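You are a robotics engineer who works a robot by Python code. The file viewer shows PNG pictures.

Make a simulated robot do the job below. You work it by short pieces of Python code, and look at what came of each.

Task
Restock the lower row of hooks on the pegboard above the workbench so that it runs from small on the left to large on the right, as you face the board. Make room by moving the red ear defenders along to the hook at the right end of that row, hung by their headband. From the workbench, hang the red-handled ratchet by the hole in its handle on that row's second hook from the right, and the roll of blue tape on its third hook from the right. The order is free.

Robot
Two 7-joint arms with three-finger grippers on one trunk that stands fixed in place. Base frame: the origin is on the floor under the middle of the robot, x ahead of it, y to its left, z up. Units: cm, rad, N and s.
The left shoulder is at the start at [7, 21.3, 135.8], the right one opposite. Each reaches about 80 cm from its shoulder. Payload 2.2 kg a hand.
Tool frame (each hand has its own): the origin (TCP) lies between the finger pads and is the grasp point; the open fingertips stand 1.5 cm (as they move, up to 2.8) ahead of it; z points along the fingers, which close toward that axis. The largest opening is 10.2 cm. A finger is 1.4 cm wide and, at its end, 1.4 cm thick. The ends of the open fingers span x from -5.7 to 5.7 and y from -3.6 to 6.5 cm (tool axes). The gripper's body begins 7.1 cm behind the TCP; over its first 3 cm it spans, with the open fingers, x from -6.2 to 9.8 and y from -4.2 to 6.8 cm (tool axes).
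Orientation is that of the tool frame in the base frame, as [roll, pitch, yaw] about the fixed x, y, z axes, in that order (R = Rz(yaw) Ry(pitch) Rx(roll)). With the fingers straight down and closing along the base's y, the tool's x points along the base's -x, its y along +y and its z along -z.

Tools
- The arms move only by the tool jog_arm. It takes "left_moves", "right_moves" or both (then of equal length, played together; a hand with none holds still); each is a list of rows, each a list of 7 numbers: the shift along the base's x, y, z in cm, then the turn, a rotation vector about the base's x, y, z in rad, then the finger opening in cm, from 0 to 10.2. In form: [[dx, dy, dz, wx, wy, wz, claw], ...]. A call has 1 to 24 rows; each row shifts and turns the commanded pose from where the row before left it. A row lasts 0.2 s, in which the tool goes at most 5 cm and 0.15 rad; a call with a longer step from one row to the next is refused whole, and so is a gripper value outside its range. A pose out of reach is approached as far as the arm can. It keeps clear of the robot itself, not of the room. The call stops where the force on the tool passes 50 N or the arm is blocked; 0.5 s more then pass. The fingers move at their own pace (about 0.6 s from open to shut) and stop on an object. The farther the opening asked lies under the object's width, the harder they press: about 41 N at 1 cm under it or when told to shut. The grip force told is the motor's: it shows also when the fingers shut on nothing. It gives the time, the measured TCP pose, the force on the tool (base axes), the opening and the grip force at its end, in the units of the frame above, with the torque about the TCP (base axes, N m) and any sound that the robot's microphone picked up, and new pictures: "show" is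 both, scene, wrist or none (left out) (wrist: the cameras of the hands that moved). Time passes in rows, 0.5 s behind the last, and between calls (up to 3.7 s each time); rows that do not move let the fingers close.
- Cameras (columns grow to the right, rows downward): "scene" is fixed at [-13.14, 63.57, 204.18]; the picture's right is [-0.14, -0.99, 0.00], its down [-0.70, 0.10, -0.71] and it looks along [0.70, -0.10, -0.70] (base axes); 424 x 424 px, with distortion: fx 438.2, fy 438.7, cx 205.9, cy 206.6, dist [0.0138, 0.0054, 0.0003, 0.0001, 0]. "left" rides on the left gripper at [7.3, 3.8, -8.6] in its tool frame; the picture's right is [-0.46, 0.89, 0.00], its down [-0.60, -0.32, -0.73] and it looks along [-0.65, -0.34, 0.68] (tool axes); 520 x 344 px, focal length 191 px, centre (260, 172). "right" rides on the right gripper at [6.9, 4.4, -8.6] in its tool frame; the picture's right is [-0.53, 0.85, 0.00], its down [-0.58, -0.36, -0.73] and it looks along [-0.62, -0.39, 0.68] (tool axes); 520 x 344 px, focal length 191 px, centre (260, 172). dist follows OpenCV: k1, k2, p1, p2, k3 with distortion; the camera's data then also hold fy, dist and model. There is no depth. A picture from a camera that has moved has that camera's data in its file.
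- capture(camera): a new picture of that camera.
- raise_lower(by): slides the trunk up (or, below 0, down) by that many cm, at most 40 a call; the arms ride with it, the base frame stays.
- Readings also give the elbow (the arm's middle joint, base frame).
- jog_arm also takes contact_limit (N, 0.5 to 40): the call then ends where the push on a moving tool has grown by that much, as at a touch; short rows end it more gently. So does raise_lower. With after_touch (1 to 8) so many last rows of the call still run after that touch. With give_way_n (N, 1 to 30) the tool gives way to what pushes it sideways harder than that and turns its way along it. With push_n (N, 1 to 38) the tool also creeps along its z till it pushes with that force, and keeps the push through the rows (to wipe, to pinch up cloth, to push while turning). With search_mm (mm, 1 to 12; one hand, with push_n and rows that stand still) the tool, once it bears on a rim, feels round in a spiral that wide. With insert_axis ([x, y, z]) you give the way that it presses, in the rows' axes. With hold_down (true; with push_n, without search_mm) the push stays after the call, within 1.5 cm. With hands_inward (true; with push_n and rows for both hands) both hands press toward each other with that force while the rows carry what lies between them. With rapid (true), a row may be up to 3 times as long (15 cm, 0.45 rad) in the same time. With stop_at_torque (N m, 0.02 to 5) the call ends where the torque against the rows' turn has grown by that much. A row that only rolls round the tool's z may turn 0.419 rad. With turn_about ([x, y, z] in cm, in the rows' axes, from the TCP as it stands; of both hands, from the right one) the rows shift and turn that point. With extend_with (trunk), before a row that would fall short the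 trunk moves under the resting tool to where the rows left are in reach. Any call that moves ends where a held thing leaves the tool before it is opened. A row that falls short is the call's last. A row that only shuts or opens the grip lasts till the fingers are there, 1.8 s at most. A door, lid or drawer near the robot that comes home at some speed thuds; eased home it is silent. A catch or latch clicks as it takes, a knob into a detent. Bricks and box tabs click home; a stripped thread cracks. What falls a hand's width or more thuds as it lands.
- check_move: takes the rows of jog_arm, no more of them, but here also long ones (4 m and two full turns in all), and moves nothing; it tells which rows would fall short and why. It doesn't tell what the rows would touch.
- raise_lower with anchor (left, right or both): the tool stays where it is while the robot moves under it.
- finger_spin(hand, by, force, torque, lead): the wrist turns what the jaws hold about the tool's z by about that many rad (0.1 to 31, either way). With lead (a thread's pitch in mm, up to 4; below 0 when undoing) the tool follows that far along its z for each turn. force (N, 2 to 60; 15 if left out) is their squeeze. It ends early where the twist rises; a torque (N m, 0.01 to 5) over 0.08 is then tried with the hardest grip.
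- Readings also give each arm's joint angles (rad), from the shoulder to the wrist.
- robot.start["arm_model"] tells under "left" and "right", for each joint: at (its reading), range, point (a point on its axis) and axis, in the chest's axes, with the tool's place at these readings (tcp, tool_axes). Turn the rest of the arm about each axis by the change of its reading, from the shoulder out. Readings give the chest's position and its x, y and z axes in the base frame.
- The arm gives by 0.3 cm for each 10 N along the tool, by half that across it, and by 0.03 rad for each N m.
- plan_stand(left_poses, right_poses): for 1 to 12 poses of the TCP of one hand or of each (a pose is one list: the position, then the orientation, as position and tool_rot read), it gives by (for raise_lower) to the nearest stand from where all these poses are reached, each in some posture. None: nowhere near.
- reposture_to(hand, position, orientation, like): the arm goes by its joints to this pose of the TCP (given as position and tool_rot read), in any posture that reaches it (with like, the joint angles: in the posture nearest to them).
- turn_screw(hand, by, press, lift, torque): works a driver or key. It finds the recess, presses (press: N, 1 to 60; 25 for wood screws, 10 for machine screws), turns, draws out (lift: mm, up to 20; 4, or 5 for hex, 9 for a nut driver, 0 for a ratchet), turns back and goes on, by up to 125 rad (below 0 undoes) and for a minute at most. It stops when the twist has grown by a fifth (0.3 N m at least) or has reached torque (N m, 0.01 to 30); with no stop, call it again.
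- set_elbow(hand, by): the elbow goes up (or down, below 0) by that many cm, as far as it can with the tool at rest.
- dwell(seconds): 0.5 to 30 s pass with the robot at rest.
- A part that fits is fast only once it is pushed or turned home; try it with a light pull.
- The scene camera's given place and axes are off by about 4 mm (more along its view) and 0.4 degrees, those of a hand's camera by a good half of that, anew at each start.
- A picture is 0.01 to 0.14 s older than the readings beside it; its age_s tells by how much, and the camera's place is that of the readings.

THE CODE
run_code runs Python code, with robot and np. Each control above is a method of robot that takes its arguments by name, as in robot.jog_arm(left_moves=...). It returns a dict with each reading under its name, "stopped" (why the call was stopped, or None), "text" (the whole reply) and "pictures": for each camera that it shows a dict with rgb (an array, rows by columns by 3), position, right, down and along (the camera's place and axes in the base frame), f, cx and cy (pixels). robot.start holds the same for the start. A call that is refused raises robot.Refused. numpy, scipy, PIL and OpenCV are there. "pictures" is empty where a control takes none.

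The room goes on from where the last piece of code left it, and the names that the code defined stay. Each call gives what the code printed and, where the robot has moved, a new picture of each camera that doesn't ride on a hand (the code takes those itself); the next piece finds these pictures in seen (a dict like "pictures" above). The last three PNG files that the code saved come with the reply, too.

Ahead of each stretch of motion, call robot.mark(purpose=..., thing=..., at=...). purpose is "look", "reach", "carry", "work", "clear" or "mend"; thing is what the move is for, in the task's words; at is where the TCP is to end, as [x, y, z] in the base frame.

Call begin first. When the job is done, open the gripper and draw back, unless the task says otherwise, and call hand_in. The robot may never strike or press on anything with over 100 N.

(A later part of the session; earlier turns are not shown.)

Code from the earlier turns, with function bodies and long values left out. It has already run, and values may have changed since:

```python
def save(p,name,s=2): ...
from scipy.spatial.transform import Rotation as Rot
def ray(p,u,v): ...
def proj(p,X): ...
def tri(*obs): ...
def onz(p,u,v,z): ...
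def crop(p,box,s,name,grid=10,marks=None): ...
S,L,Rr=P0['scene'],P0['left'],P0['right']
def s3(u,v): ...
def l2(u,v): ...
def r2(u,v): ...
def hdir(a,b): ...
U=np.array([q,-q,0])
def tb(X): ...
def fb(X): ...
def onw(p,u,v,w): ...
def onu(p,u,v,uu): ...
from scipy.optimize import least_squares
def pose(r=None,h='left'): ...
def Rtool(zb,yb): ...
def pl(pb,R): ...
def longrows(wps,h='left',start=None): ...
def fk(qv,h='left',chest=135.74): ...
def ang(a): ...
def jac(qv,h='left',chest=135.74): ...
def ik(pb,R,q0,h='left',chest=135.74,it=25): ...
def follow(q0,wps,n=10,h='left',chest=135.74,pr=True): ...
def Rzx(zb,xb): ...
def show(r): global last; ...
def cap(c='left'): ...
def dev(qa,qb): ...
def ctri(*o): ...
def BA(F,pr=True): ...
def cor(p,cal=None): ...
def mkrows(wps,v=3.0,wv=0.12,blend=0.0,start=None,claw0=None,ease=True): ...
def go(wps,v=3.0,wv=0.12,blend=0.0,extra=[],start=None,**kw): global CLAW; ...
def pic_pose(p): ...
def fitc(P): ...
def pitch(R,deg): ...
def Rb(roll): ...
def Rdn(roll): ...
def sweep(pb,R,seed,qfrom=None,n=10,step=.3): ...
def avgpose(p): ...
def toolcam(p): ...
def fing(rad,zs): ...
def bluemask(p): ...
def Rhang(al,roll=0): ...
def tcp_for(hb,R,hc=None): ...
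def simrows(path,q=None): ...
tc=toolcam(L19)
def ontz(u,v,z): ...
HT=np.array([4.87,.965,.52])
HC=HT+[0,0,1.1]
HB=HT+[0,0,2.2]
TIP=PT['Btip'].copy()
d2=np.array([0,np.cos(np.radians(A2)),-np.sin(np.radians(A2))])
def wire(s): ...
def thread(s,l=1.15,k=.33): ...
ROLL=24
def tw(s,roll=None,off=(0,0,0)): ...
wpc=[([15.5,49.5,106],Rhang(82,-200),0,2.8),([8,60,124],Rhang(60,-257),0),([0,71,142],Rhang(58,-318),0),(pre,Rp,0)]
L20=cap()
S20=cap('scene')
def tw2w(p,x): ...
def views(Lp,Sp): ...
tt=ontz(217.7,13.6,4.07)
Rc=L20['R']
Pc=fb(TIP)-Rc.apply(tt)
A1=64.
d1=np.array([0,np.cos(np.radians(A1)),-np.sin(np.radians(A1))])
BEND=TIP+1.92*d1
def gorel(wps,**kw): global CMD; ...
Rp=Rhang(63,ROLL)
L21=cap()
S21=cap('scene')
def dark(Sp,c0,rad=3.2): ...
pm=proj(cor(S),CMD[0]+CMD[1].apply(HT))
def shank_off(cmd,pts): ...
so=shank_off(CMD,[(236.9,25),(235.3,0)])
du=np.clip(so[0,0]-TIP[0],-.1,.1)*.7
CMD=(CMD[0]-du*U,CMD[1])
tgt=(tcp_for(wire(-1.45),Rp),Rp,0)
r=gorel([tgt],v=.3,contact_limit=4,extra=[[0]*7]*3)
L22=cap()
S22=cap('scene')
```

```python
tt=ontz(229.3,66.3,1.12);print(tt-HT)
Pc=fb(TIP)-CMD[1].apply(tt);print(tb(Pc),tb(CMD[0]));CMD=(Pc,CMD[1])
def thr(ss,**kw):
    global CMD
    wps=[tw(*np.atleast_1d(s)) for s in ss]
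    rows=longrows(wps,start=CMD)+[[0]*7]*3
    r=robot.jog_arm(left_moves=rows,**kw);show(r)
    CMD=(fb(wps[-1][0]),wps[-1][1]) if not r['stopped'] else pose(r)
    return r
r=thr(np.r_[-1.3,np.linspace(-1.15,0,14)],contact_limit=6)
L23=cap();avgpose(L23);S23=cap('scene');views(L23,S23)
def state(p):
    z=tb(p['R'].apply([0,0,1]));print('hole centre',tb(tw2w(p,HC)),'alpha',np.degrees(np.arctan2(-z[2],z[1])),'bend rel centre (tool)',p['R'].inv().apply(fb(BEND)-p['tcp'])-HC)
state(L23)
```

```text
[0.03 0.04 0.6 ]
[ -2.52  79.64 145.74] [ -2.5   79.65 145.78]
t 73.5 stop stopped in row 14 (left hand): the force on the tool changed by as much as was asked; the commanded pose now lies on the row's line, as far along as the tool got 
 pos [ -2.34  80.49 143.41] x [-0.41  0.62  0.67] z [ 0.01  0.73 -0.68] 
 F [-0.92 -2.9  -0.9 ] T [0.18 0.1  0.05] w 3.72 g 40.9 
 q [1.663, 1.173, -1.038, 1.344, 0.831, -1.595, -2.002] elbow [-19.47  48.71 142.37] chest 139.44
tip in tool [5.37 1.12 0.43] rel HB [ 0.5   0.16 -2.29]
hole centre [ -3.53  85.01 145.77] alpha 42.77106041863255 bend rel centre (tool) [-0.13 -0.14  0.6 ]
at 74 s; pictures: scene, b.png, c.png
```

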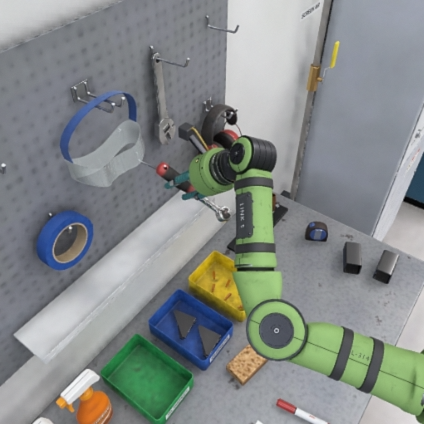

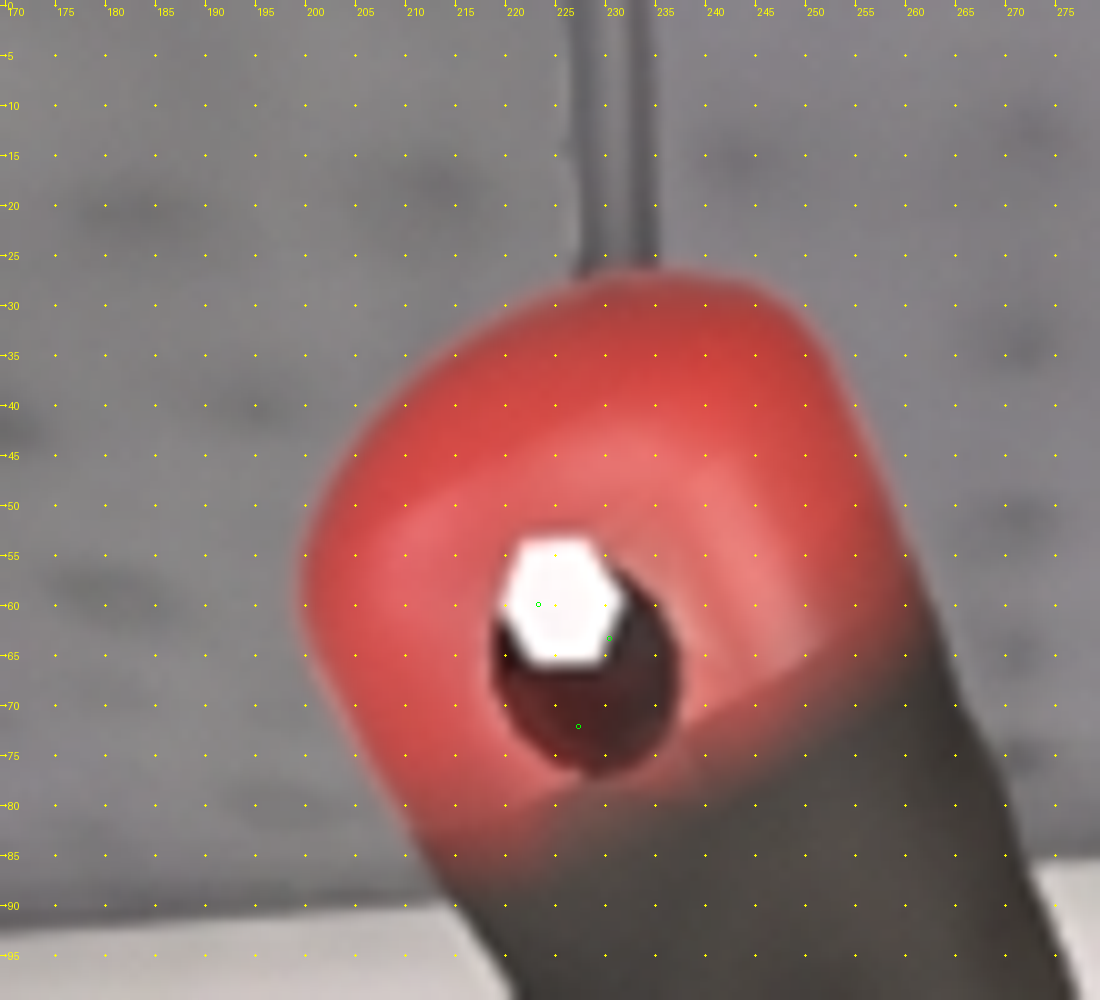

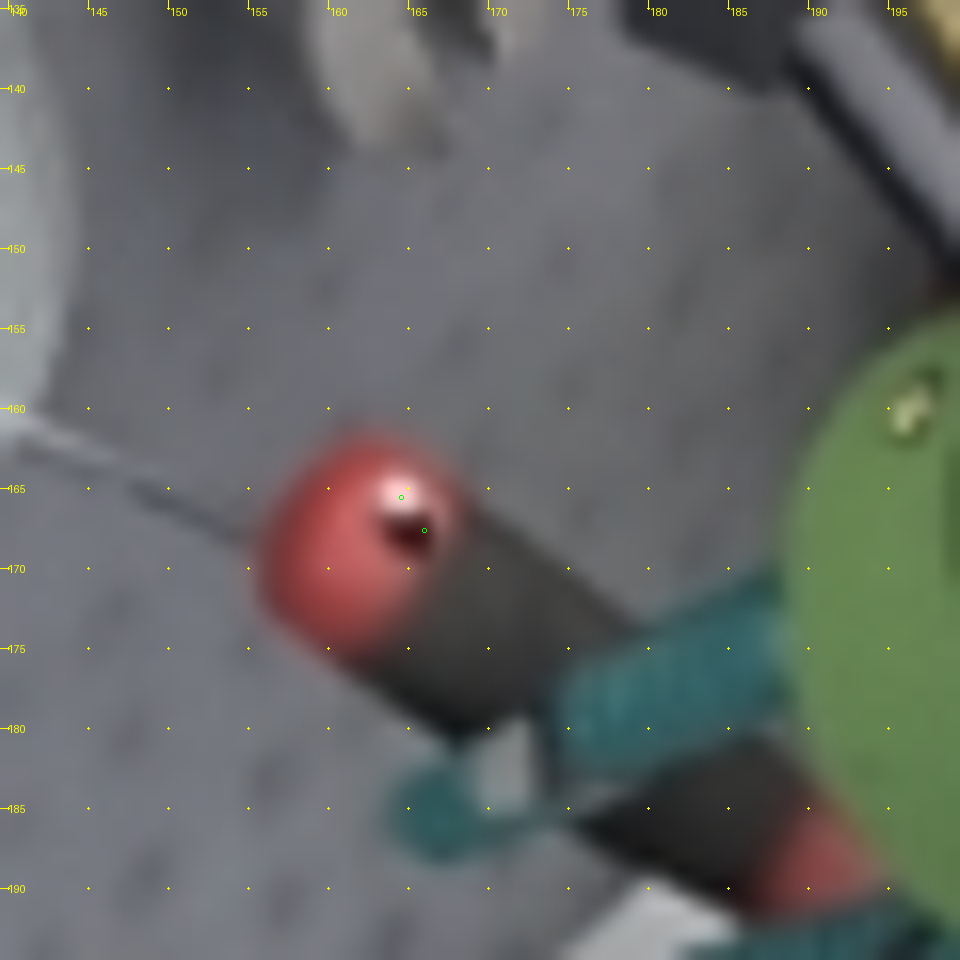

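```python
save(L23,'a.png',2)
crop(L23,(260,150,340,250),10,'b.png',grid=5);crop(L22,(260,150,340,250),10,'c.png',grid=5)
print(r['text'])
```

```text
time_s: 73.5
left_position: [55.26, 58.57, 143.41]
left_tool_rot: [2.717, -0.731, 1.368]
left_force: [-2.7, -1.4, -0.9]
left_torque: [0.2, -0.06, 0.05]
left_width: 3.72
left_finger_force: 40.9
left_joint angles: [1.663, 1.173, -1.038, 1.344, 0.831, -1.595, -2.002]
left_elbow: [20.67, 48.21, 142.37]
right_position: [28.61, 2.44, 156.39]
right_tool_rot: [3.137, 0.0, 3.14]
right_force: [0.4, -0.4, -1.2]
right_torque: [-0.05, 0.04, -0.03]
right_width: 9.94
right_finger_force: 0.0
right_joint angles: [2.595, 0.119, -1.522, 1.286, -0.583, 1.936, -1.745]
right_elbow: [22.71, -22.02, 165.59]
left joints allow a turn about the tool's z of: [1.047, -6.283]
trunk travel left (down, up): [-93.3, 0.7]
chest position: [-0.01, 0.02, 139.44]
chest axes: [[1.0, 0.0001, -0.0004], [-0.0001, 1.0, 0.0003], [0.0004, -0.0003, 1.0]]
stopped in row 14 (left hand): the force on the tool changed by as much as was asked; the commanded pose now lies on the row's line, as far along as the tool got
at 74 s; pictures: a.png, b.png, c.png
```

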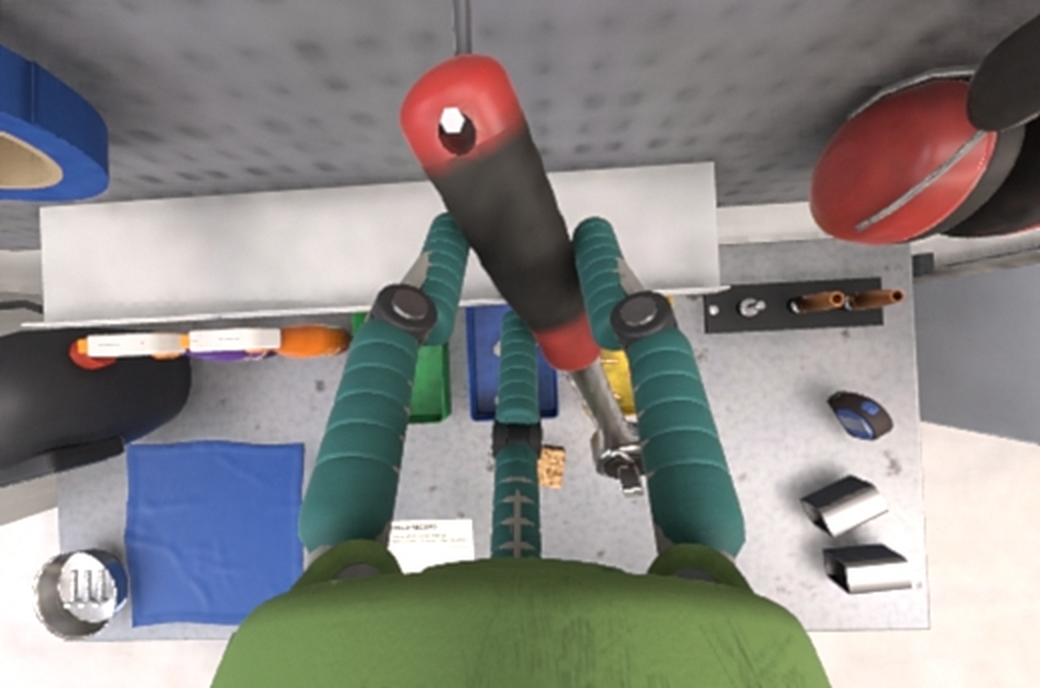

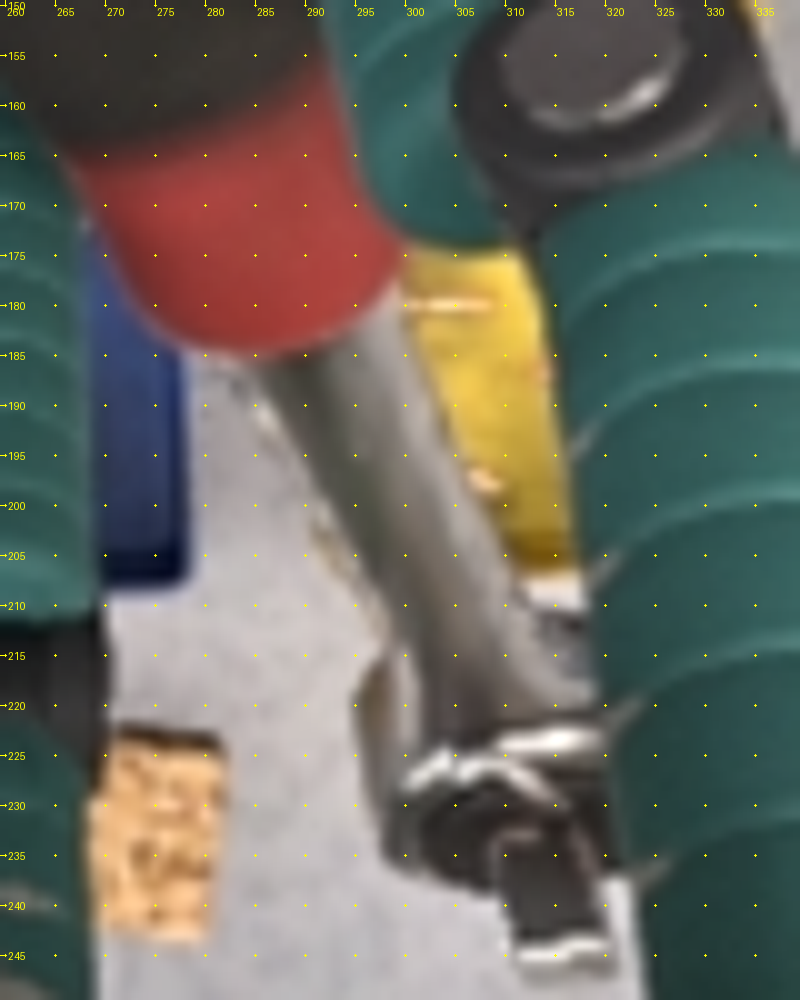

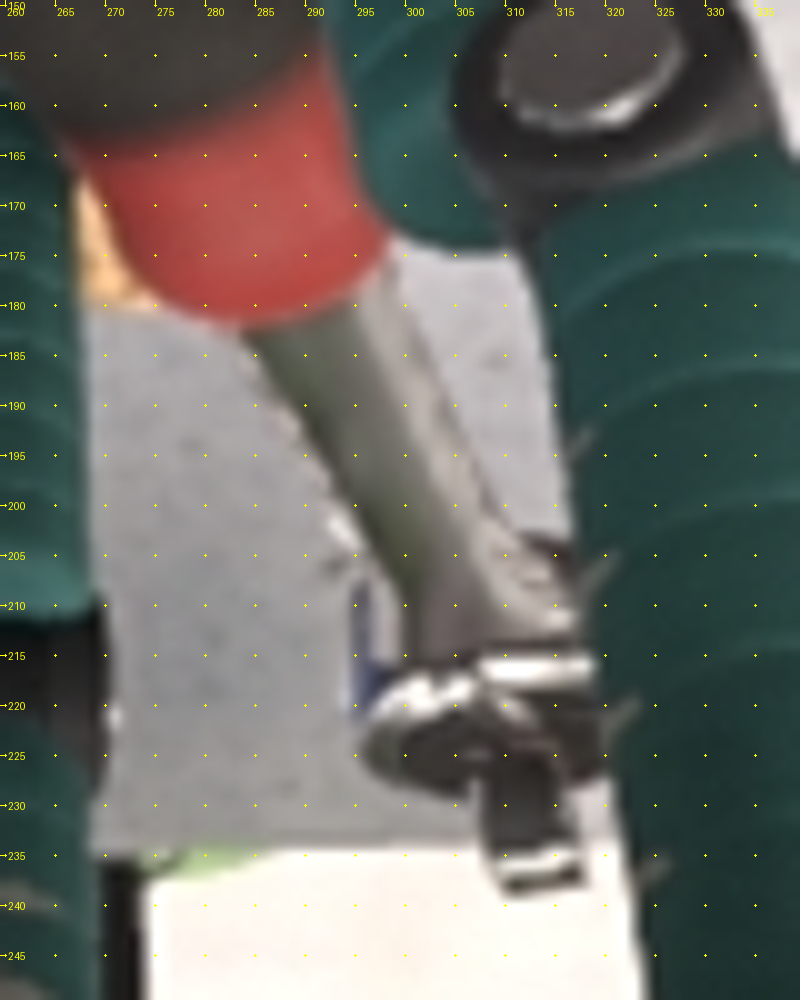

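```python
HT0=np.array([4.87,.965,.52]);REF={'hole':ontz(227.3,71.6,.52),'drive':ontz(313.2,237,-.2),'collar':ontz(283,181.7,.95),'end':ontz(234,28.3,2.2)}
PIV=np.array([0,.63,1.65])
def fitr(obs):
    def X(x,p): return Rot.from_rotvec(x[3:]).apply(p-PIV)+PIV+x[:3]
    def res(x): return np.r_[np.concatenate([(proj(tc,X(x,REF[k]))-obs[k])/([.4,.4] if k in('hole','drive') else [2,.7]) for k in obs]),x/[.1,.04,.3,.1,.3,.01]]
    s=least_squares(res,np.zeros(6));print('shift',s.x[:3],'turn deg',np.degrees(s.x[3:]),'res',s.fun)
    return X(s.x,HT0+[0,0,1.1]),Rot.from_rotvec(s.x[3:])
hc,Rin=fitr({'hole':(228,66.3),'drive':(315.7,245.5),'collar':(284,184.8),'end':(234,26.6)})
print(hc)
def rel(p,hc,Rin,tipuv=None):
    R=p['R'];P=p['tcp']
    if tipuv is not None:
        z=R.inv().apply(fb(TIP)-P)[2];P=fb(TIP)-R.apply(ontz(*tipuv,z))
    c=tb(P+R.apply(hc));a=tb((R*Rin).apply([0,0,1]));up=np.cross([1,0,0],a);print('centre',c,'axis',a,'alpha',np.degrees(np.arctan2(-a[2],a[1])))
    for s in (-1.92,-1.5,-1,-.5,0,.3,.6,1,1.5): d=wire(s)-c;print(' s',s,'along %.2f up %.2f side %.2f'%(d@a,d@up,d@np.cross(a,up)))
    return P
rel(L23,hc,Rin,(225.5,59.7))
```

```text
shift [ 0.05  0.02 -0.11] turn deg [ 3.18 -3.87  0.11] res [-0.13 -0.09 -0.05 -0.02 -0.22 -0.15  0.25  0.46  0.51  0.44 -0.36  0.56 -0.23  0.2 ]
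[4.91 0.98 1.86]
centre [ -3.61  85.22 145.63] axis [-0.02  0.67 -0.74] alpha 47.608185042518265
 s -1.92 along -1.47 up 0.36 side -0.00
 s -1.5 along -1.06 up 0.24 side 0.00
 s -1 along -0.58 up 0.10 side 0.01
 s -0.5 along -0.10 up -0.04 side 0.02
 s 0 along 0.38 up -0.18 side 0.02
 s 0.3 along 0.59 up 0.03 side 0.03
 s 0.6 along 0.80 up 0.24 side 0.03
 s 1 along 1.08 up 0.53 side 0.04
 s 1.5 along 1.43 up 0.88 side 0.04
at 74 s; pictures: none, as the robot has not moved
```

```python
r=robot.dwell(seconds=1.5);show(r)
WT=2.65;COM=np.array([-7.0,.15,1.5])
def wrench(r,hc,Rin):
    P,R=pose(r);g=np.array([0,0,-WT]);com=Rin.apply(COM-HC)+hc
    Fc=np.array(r['left_force'])-g;T=np.array(r['left_torque'])-np.cross(R.apply(com)/100,g)-np.cross(R.apply(hc)/100,Fc)
    a=(R*Rin).apply([0,0,1]);up=np.cross(U,a);print('contact: along %.1f up %.1f side %.1f  couple(u) %.3f'%(Fc@a,Fc@up,Fc@U,T@U),'T up/along %.3f %.3f'%(T@up,T@a))
wrench(r,hc,Rin)
L24=cap();avgpose(L24);S24=cap('scene');views(L24,S24);state(L24)
for s in (-.5,-.35,-.2): print(s,thread(s))
```

```text
t 75.0 stop None 
 pos [ -2.35  80.5  143.42] x [-0.41  0.62  0.67] z [ 0.01  0.73 -0.68] 
 F [-0.28 -1.84 -3.  ] T [ 0.16  0.08 -0.03] w 3.67 g 40.3 
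 q [1.665, 1.169, -1.037, 1.337, 0.833, -1.595, -2.007] elbow [-19.23  48.59 142.16] chest 139.45
contact: along -1.0 up -1.6 side -0.3  couple(u) 0.034 T up/along -0.030 0.057
tip in tool [5.35 1.11 0.49] rel HB [ 0.48  0.14 -2.23]
hole centre [ -3.52  84.99 145.82] alpha 43.005997376599986 bend rel centre (tool) [-0.14 -0.15  0.66]
-0.5 (array([ -3.6 ,  85.07, 145.75]), np.float64(47.752732736349614))
-0.35 (array([ -3.6 ,  85.17, 145.63]), np.float64(43.51323023217797))
-0.2 (array([ -3.6 ,  85.28, 145.52]), np.float64(39.157224567212275))
at 75 s; pictures: scene, b.png, c.png
```

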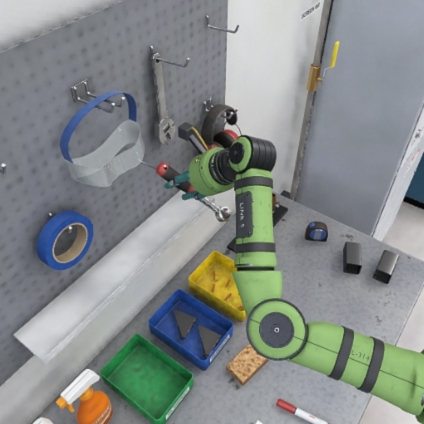

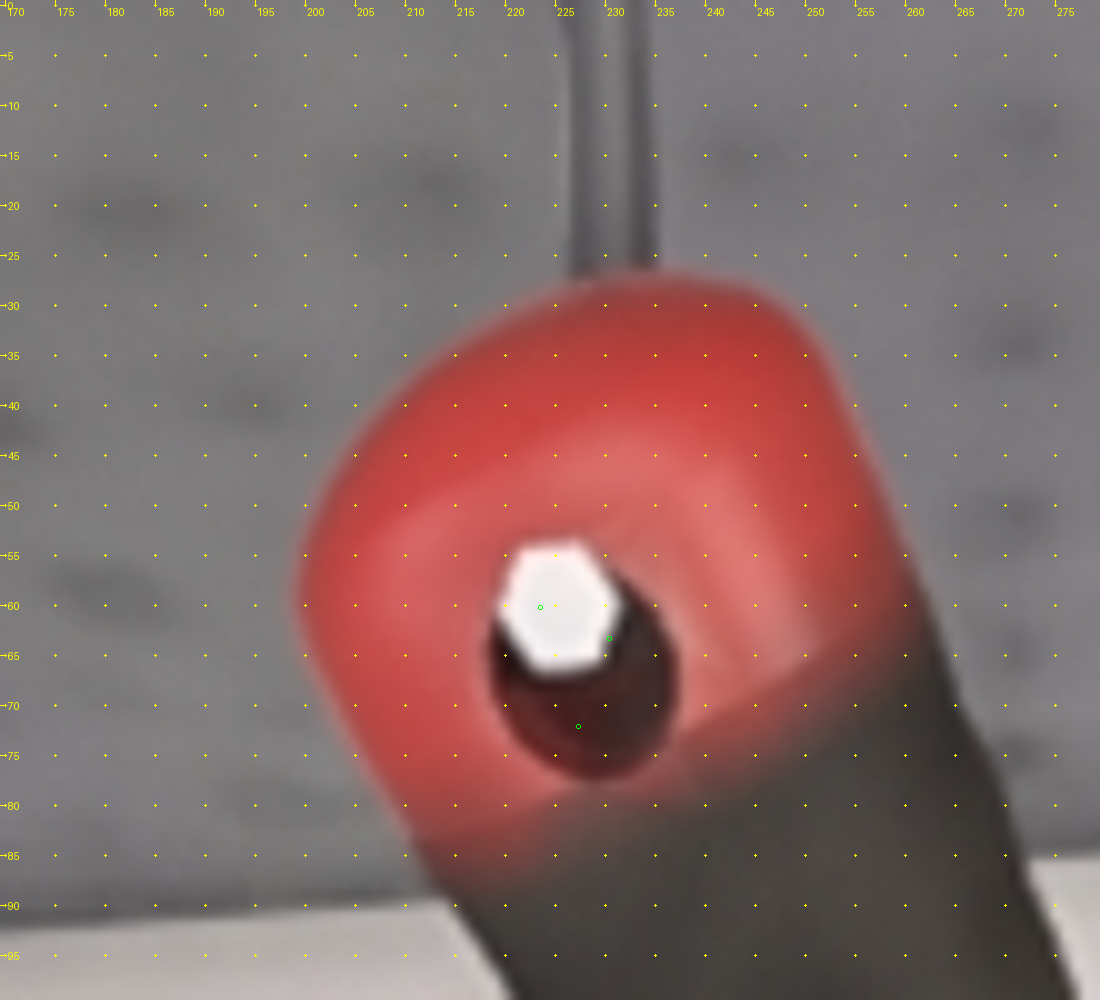

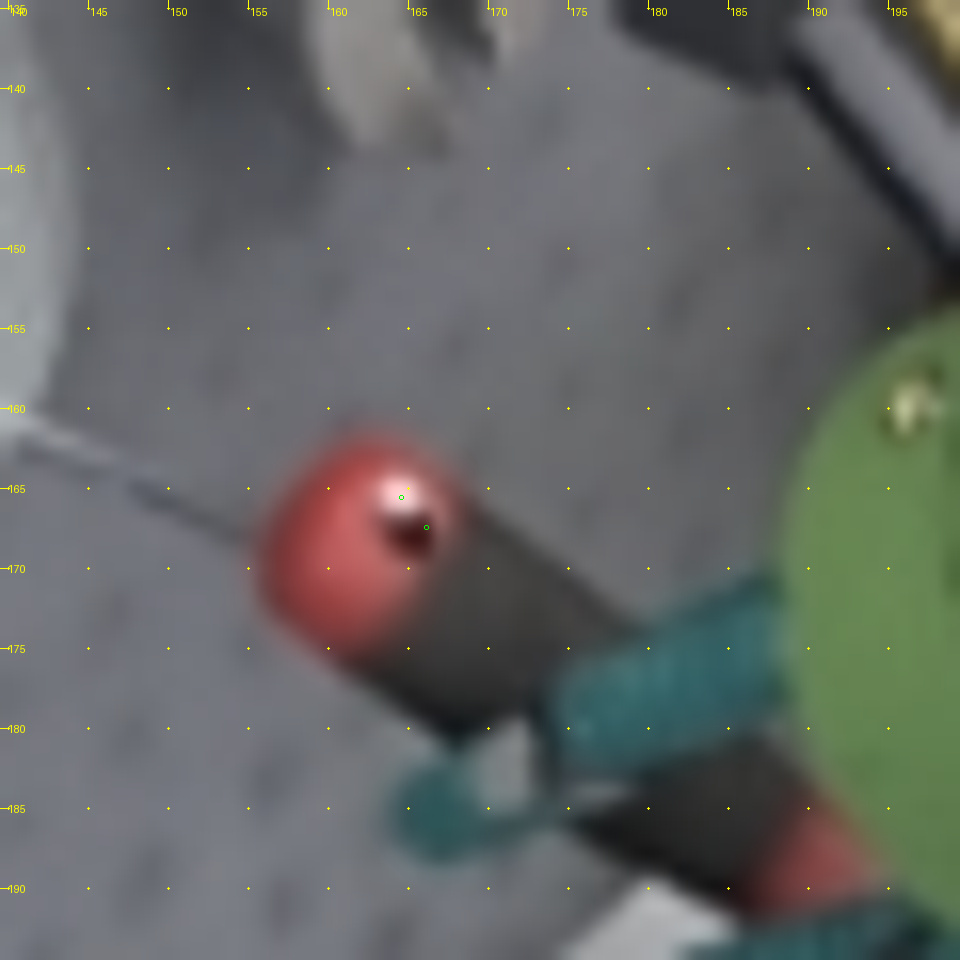

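```python
def step(dal,adv,up=0.,side=0.,n=6,droll=0.,**kw):
    """turn by dal degrees (head down) about the hole's centre while that goes adv along the (turning) hole axis"""
    P,R=pose();c=P+R.apply(hc);wps=[]
    for k in range(n):
        Rm=pitch(R,dal/n/2);a=(Rm*Rin).apply([0,0,1]);a-=U*(a@U);a/=np.linalg.norm(a)
        c=c+(a*adv+np.cross(U,a)*up+U*side)/n;R=Rot.from_rotvec(-a*np.radians(droll/n))*pitch(R,dal/n);wps.append((tb(c-R.apply(hc)),R,0))
    r=robot.jog_arm(left_moves=longrows(wps)+[[0]*7]*3,**kw);show(r);wrench(r,hc,Rin);return r
def look():
    Lp=cap();avgpose(Lp);Sp=cap('scene');views(Lp,Sp);state(Lp);crop(Lp,(260,150,340,260),9,'a.png',grid=5);return Lp,Sp
r=step(7,.55,n=8,contact_limit=10)
L25,S25=look()
```

```text
t 77.4 stop None 
 pos [ -2.44  80.87 142.74] x [-0.41  0.54  0.74] z [ 0.01  0.81 -0.58] 
 F [ 0.42 -5.23  0.3 ] T [0.06 0.08 0.03] w 3.67 g 40.7 
 q [1.587, 1.241, -1.049, 1.457, 0.773, -1.478, -1.916] elbow [-21.14  48.25 140.97] chest 139.43
contact: along -5.9 up -1.2 side 0.4  couple(u) -0.301 T up/along -0.031 -0.020
tip in tool [5.5  1.26 0.35] rel HB [ 0.63  0.29 -2.37]
hole centre [ -3.59  85.12 145.66] alpha 35.900130116085286 bend rel centre (tool) [-0.19 -0.09  0.43]
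at 77 s; pictures: scene, b.png, c.png, a.png
```

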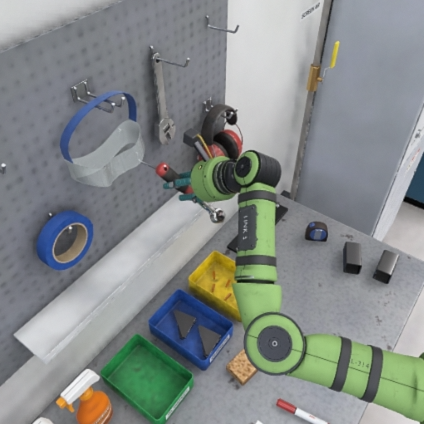

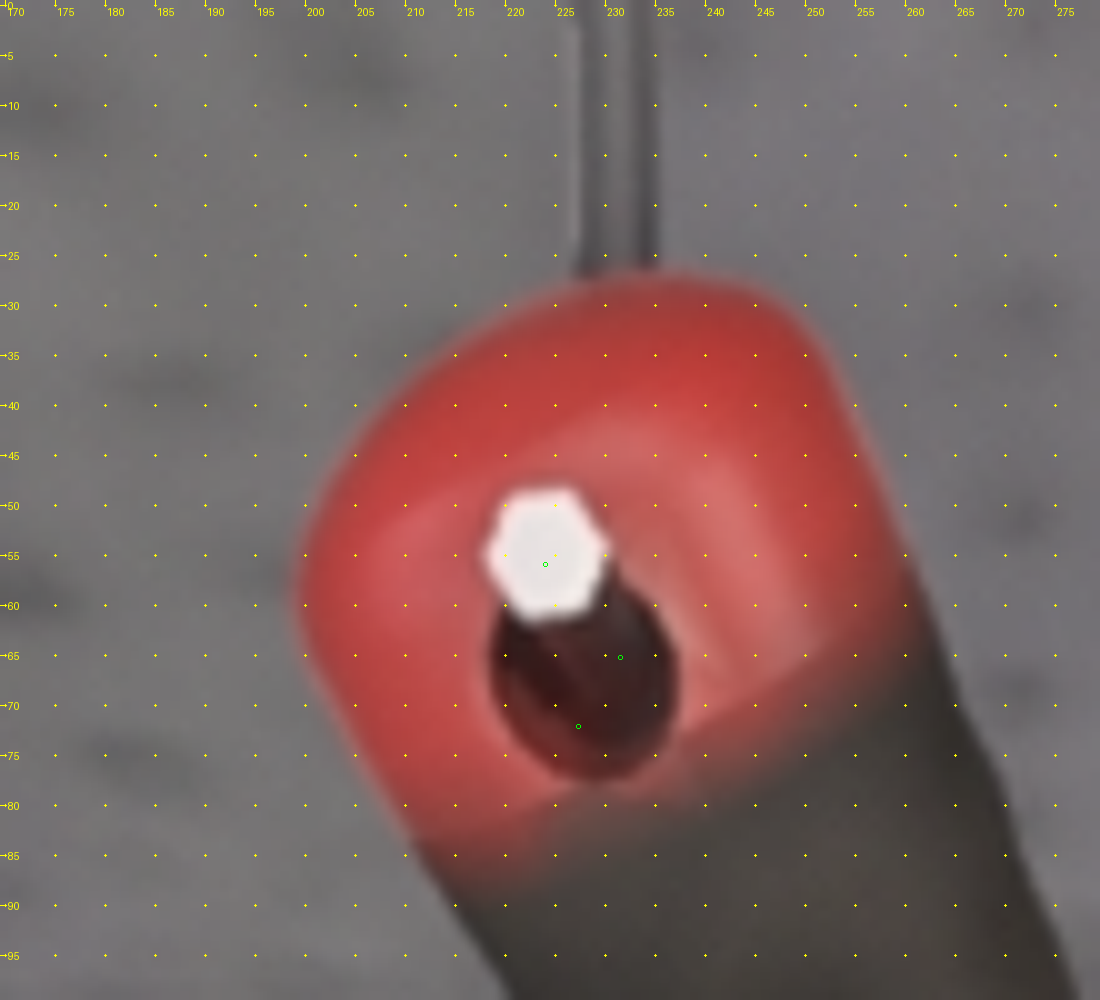

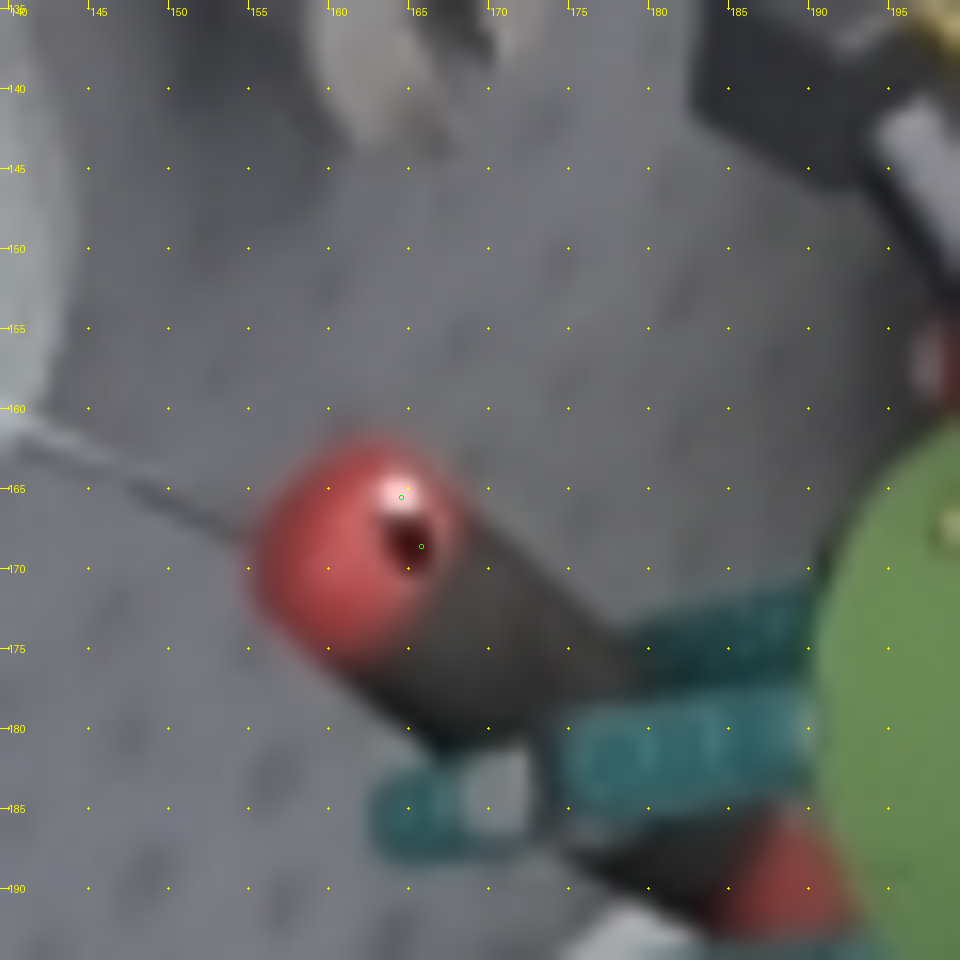

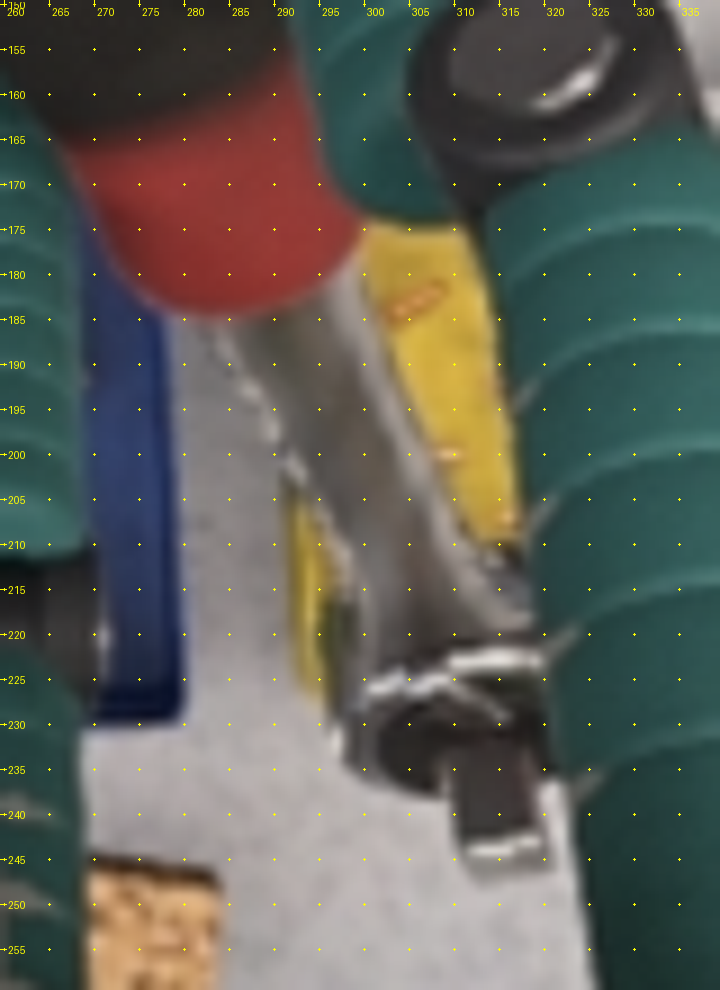

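```python
r=step(10,.42,n=10,contact_limit=10)
L26,S26=look()
```

```text
t 80.2 stop None 
 pos [ -2.39  81.03 142.24] x [-0.41  0.41  0.81] z [ 0.02  0.9  -0.45] 
 F [ -0.57 -11.88   4.1 ] T [-0.48 -0.03  0.06] w 3.67 g 41.4 
 q [1.491, 1.318, -1.072, 1.583, 0.651, -1.33, -1.773] elbow [-23.48  47.48 140.37] chest 139.56
contact: along -13.7 up -0.4 side -0.6  couple(u) -1.214 T up/along -0.165 -0.083
tip in tool [5.69 1.38 0.87] rel HB [ 0.82  0.42 -1.85]
hole centre [ -3.62  84.75 145.8 ] alpha 26.48715779113597 bend rel centre (tool) [-0.23 -0.09  0.78]
at 80 s; pictures: scene, b.png, c.png, a.png
```

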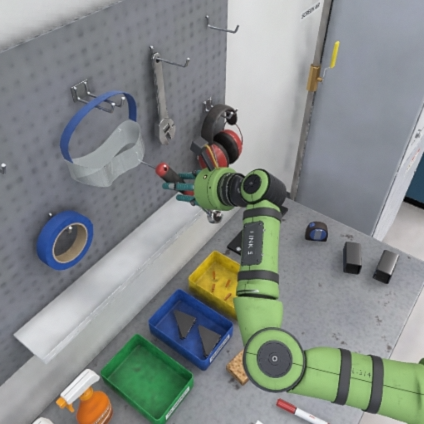

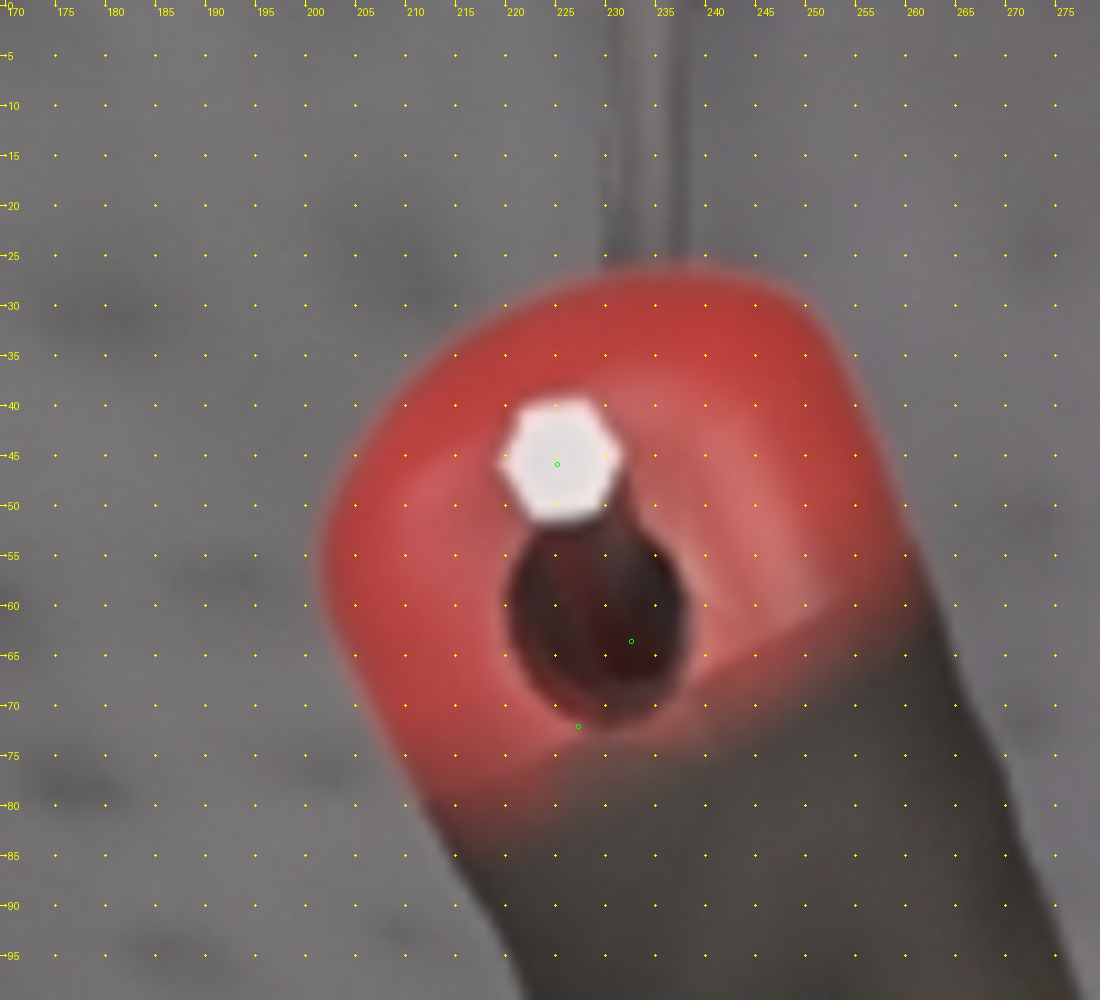

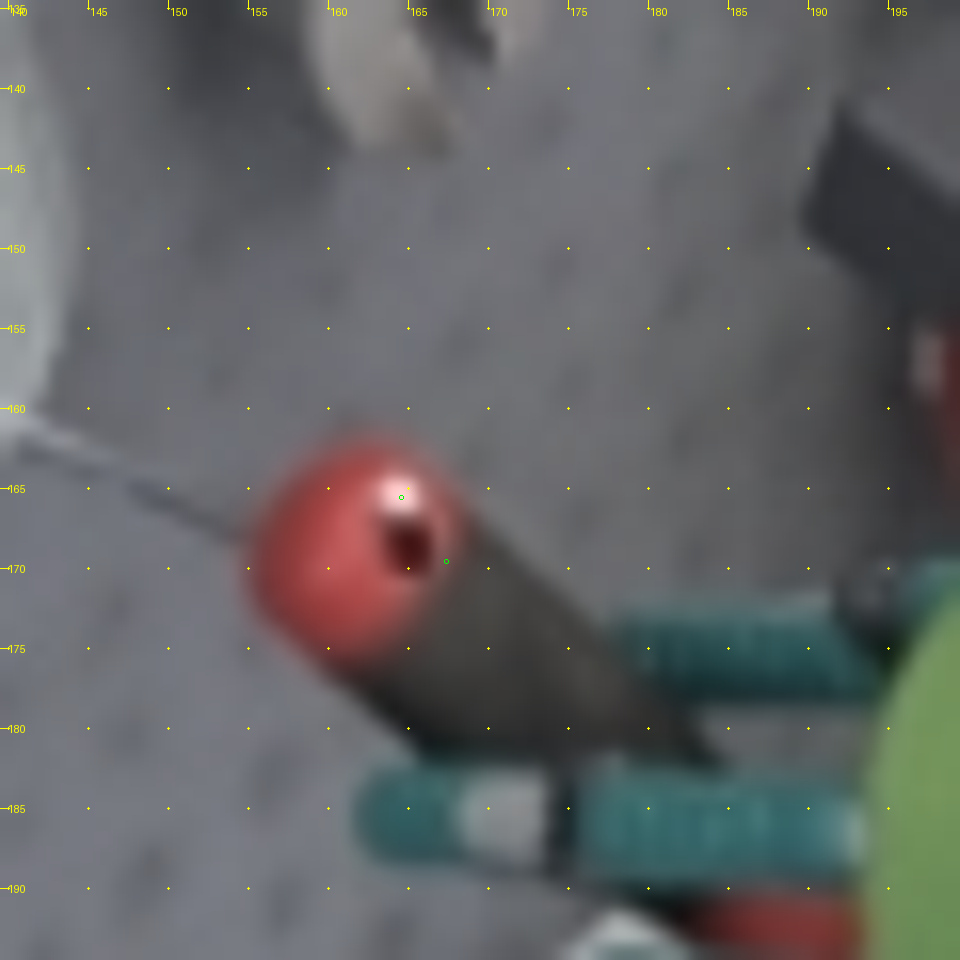

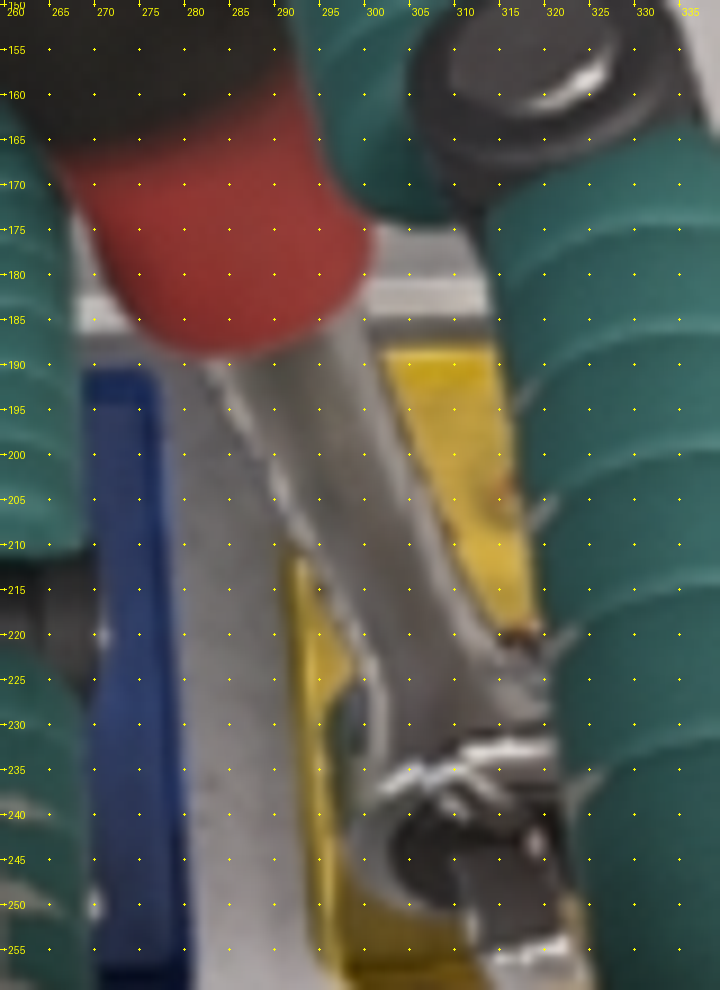

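```python
hc5,Rin5=fitr({'hole':(227.9,66.9),'drive':(315.7,245.2),'collar':(284,184.5),'end':(234,26.8)})
rel(L25,hc5,Rin5,(224,55))
hc6,Rin6=fitr({'hole':(229.1,61.2),'drive':(318.7,256.7),'collar':(285,188.8),'end':(236,25.8)})
print(hc6);rel(L26,hc6,Rin6,(225.5,45.5))
Lx=cap();save(Lx,'a.png',2)
def enh(p,box,s,name,gam=.5):
    o=dict(p);o['rgb']=(255*(p['rgb']/255.)**gam).astype(np.uint8);crop(o,box,s,name,grid=5)
ims=[cap()['rgb'].astype(float) for k in range(4)];Lx2=dict(Lx);Lx2['rgb']=np.mean(ims,0).astype(np.uint8)
enh(Lx2,(205,30,255,80),20,'b.png')
```

```text
shift [ 0.04  0.02 -0.1 ] turn deg [ 2.62 -3.75  0.02] res [-0.16 -0.22 -0.1  -0.12 -0.18  0.15  0.29  0.58  0.37  0.5  -0.33  0.46 -0.22  0.03]
centre [ -3.59  85.3  145.52] axis [-0.    0.76 -0.65] alpha 40.388819020552965
 s -1.92 along -1.55 up 0.57 side -0.01
 s -1.5 along -1.16 up 0.41 side -0.01
 s -1 along -0.71 up 0.21 side -0.00
 s -0.5 along -0.25 up 0.01 side -0.00
 s 0 along 0.21 up -0.20 side -0.00
 s 0.3 along 0.45 up -0.01 side 0.00
 s 0.6 along 0.68 up 0.17 side 0.00
 s 1 along 1.00 up 0.42 side 0.00
 s 1.5 along 1.40 up 0.73 side 0.00
shift [ 0.1   0.05 -0.26] turn deg [ 5.68 -8.69  0.4 ] res [-0.33 -0.15 -0.18 -0.01 -0.37 -0.48  0.02  1.12  0.99  1.37 -0.85  0.99 -0.51  0.69]
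[4.91 1.02 2.13]
centre [ -3.6   85.23 145.61] axis [-0.01  0.8  -0.6 ] alpha 36.73809970167192
 s -1.92 along -1.40 up 0.64 side -0.02
 s -1.5 along -1.02 up 0.44 side -0.01
 s -1 along -0.58 up 0.21 side -0.01
 s -0.5 along -0.13 up -0.01 side -0.00
 s 0 along 0.31 up -0.24 side 0.00
 s 0.3 along 0.56 up -0.07 side 0.01
 s 0.6 along 0.81 up 0.09 side 0.01
 s 1 along 1.14 up 0.32 side 0.01
 s 1.5 along 1.55 up 0.60 side 0.02
at 80 s; pictures: a.png, b.png
```

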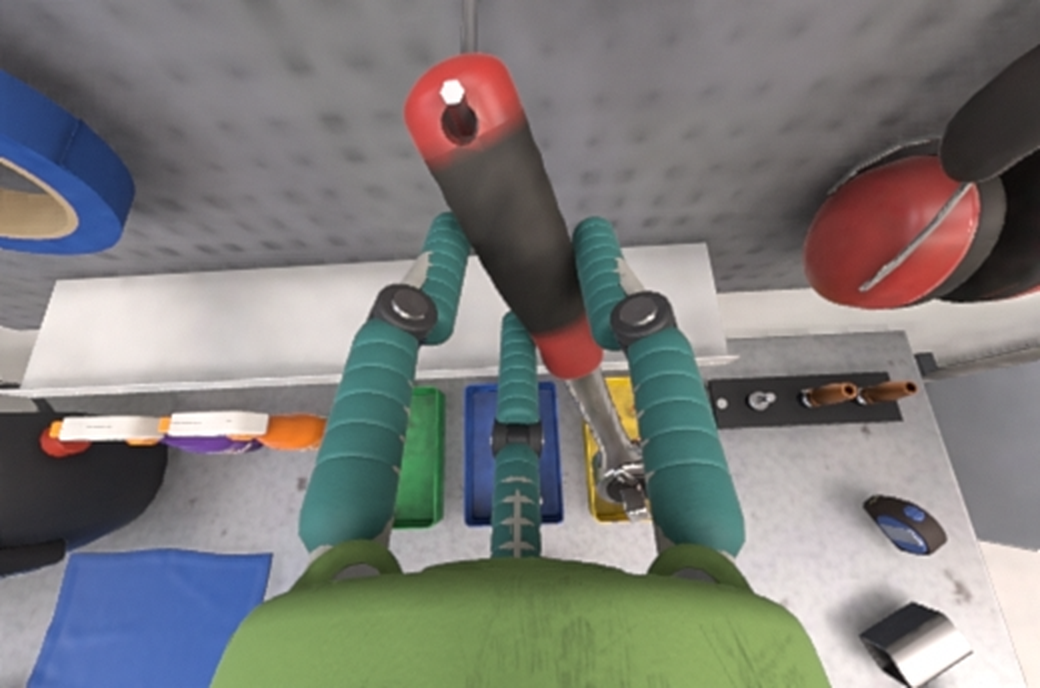

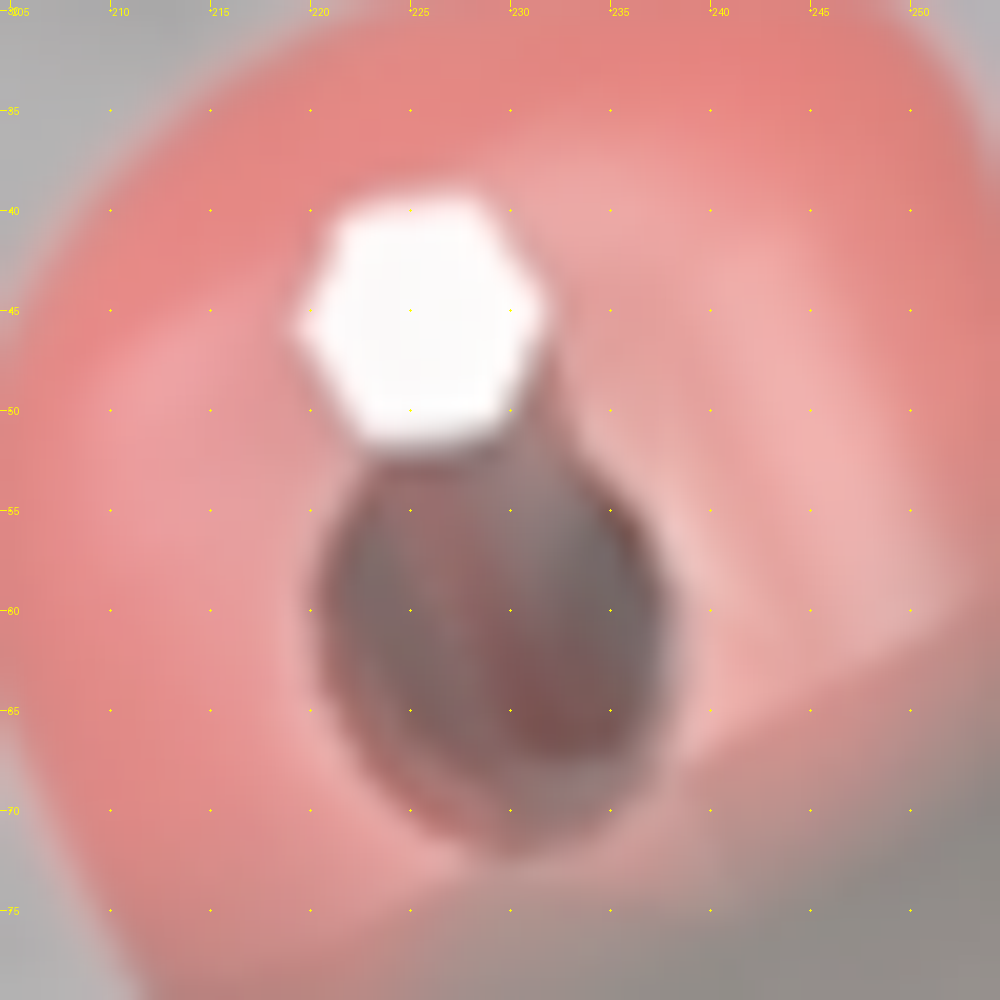

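```python
hc,Rin=hc6,Rin6
r=step(-1.5,0.0,droll=-20,n=10,contact_limit=12)
L27,S27=look()
```

```text
t 83.0 stop None 
 pos [ -4.21  81.36 141.9 ] x [-0.09  0.47  0.88] z [ 0.07  0.89 -0.46] 
 F [-0.14 -8.91  1.8 ] T [ 0.25 -0.15  0.22] w 3.67 g 40.2 
 q [1.499, 1.393, -1.084, 1.59, 0.747, -1.246, -2.161] elbow [-25.55  46.16 140.31] chest 139.47
contact: along -9.8 up -1.7 side -0.1  couple(u) -0.326 T up/along 0.144 -0.269
tip in tool [5.86 1.14 0.44] rel HB [ 0.99  0.18 -2.28]
hole centre [ -3.6   85.08 145.52] alpha 27.478649635681986 bend rel centre (tool) [-0.14 -0.03  0.36]
at 83 s; pictures: scene, b.png, c.png, a.png
```

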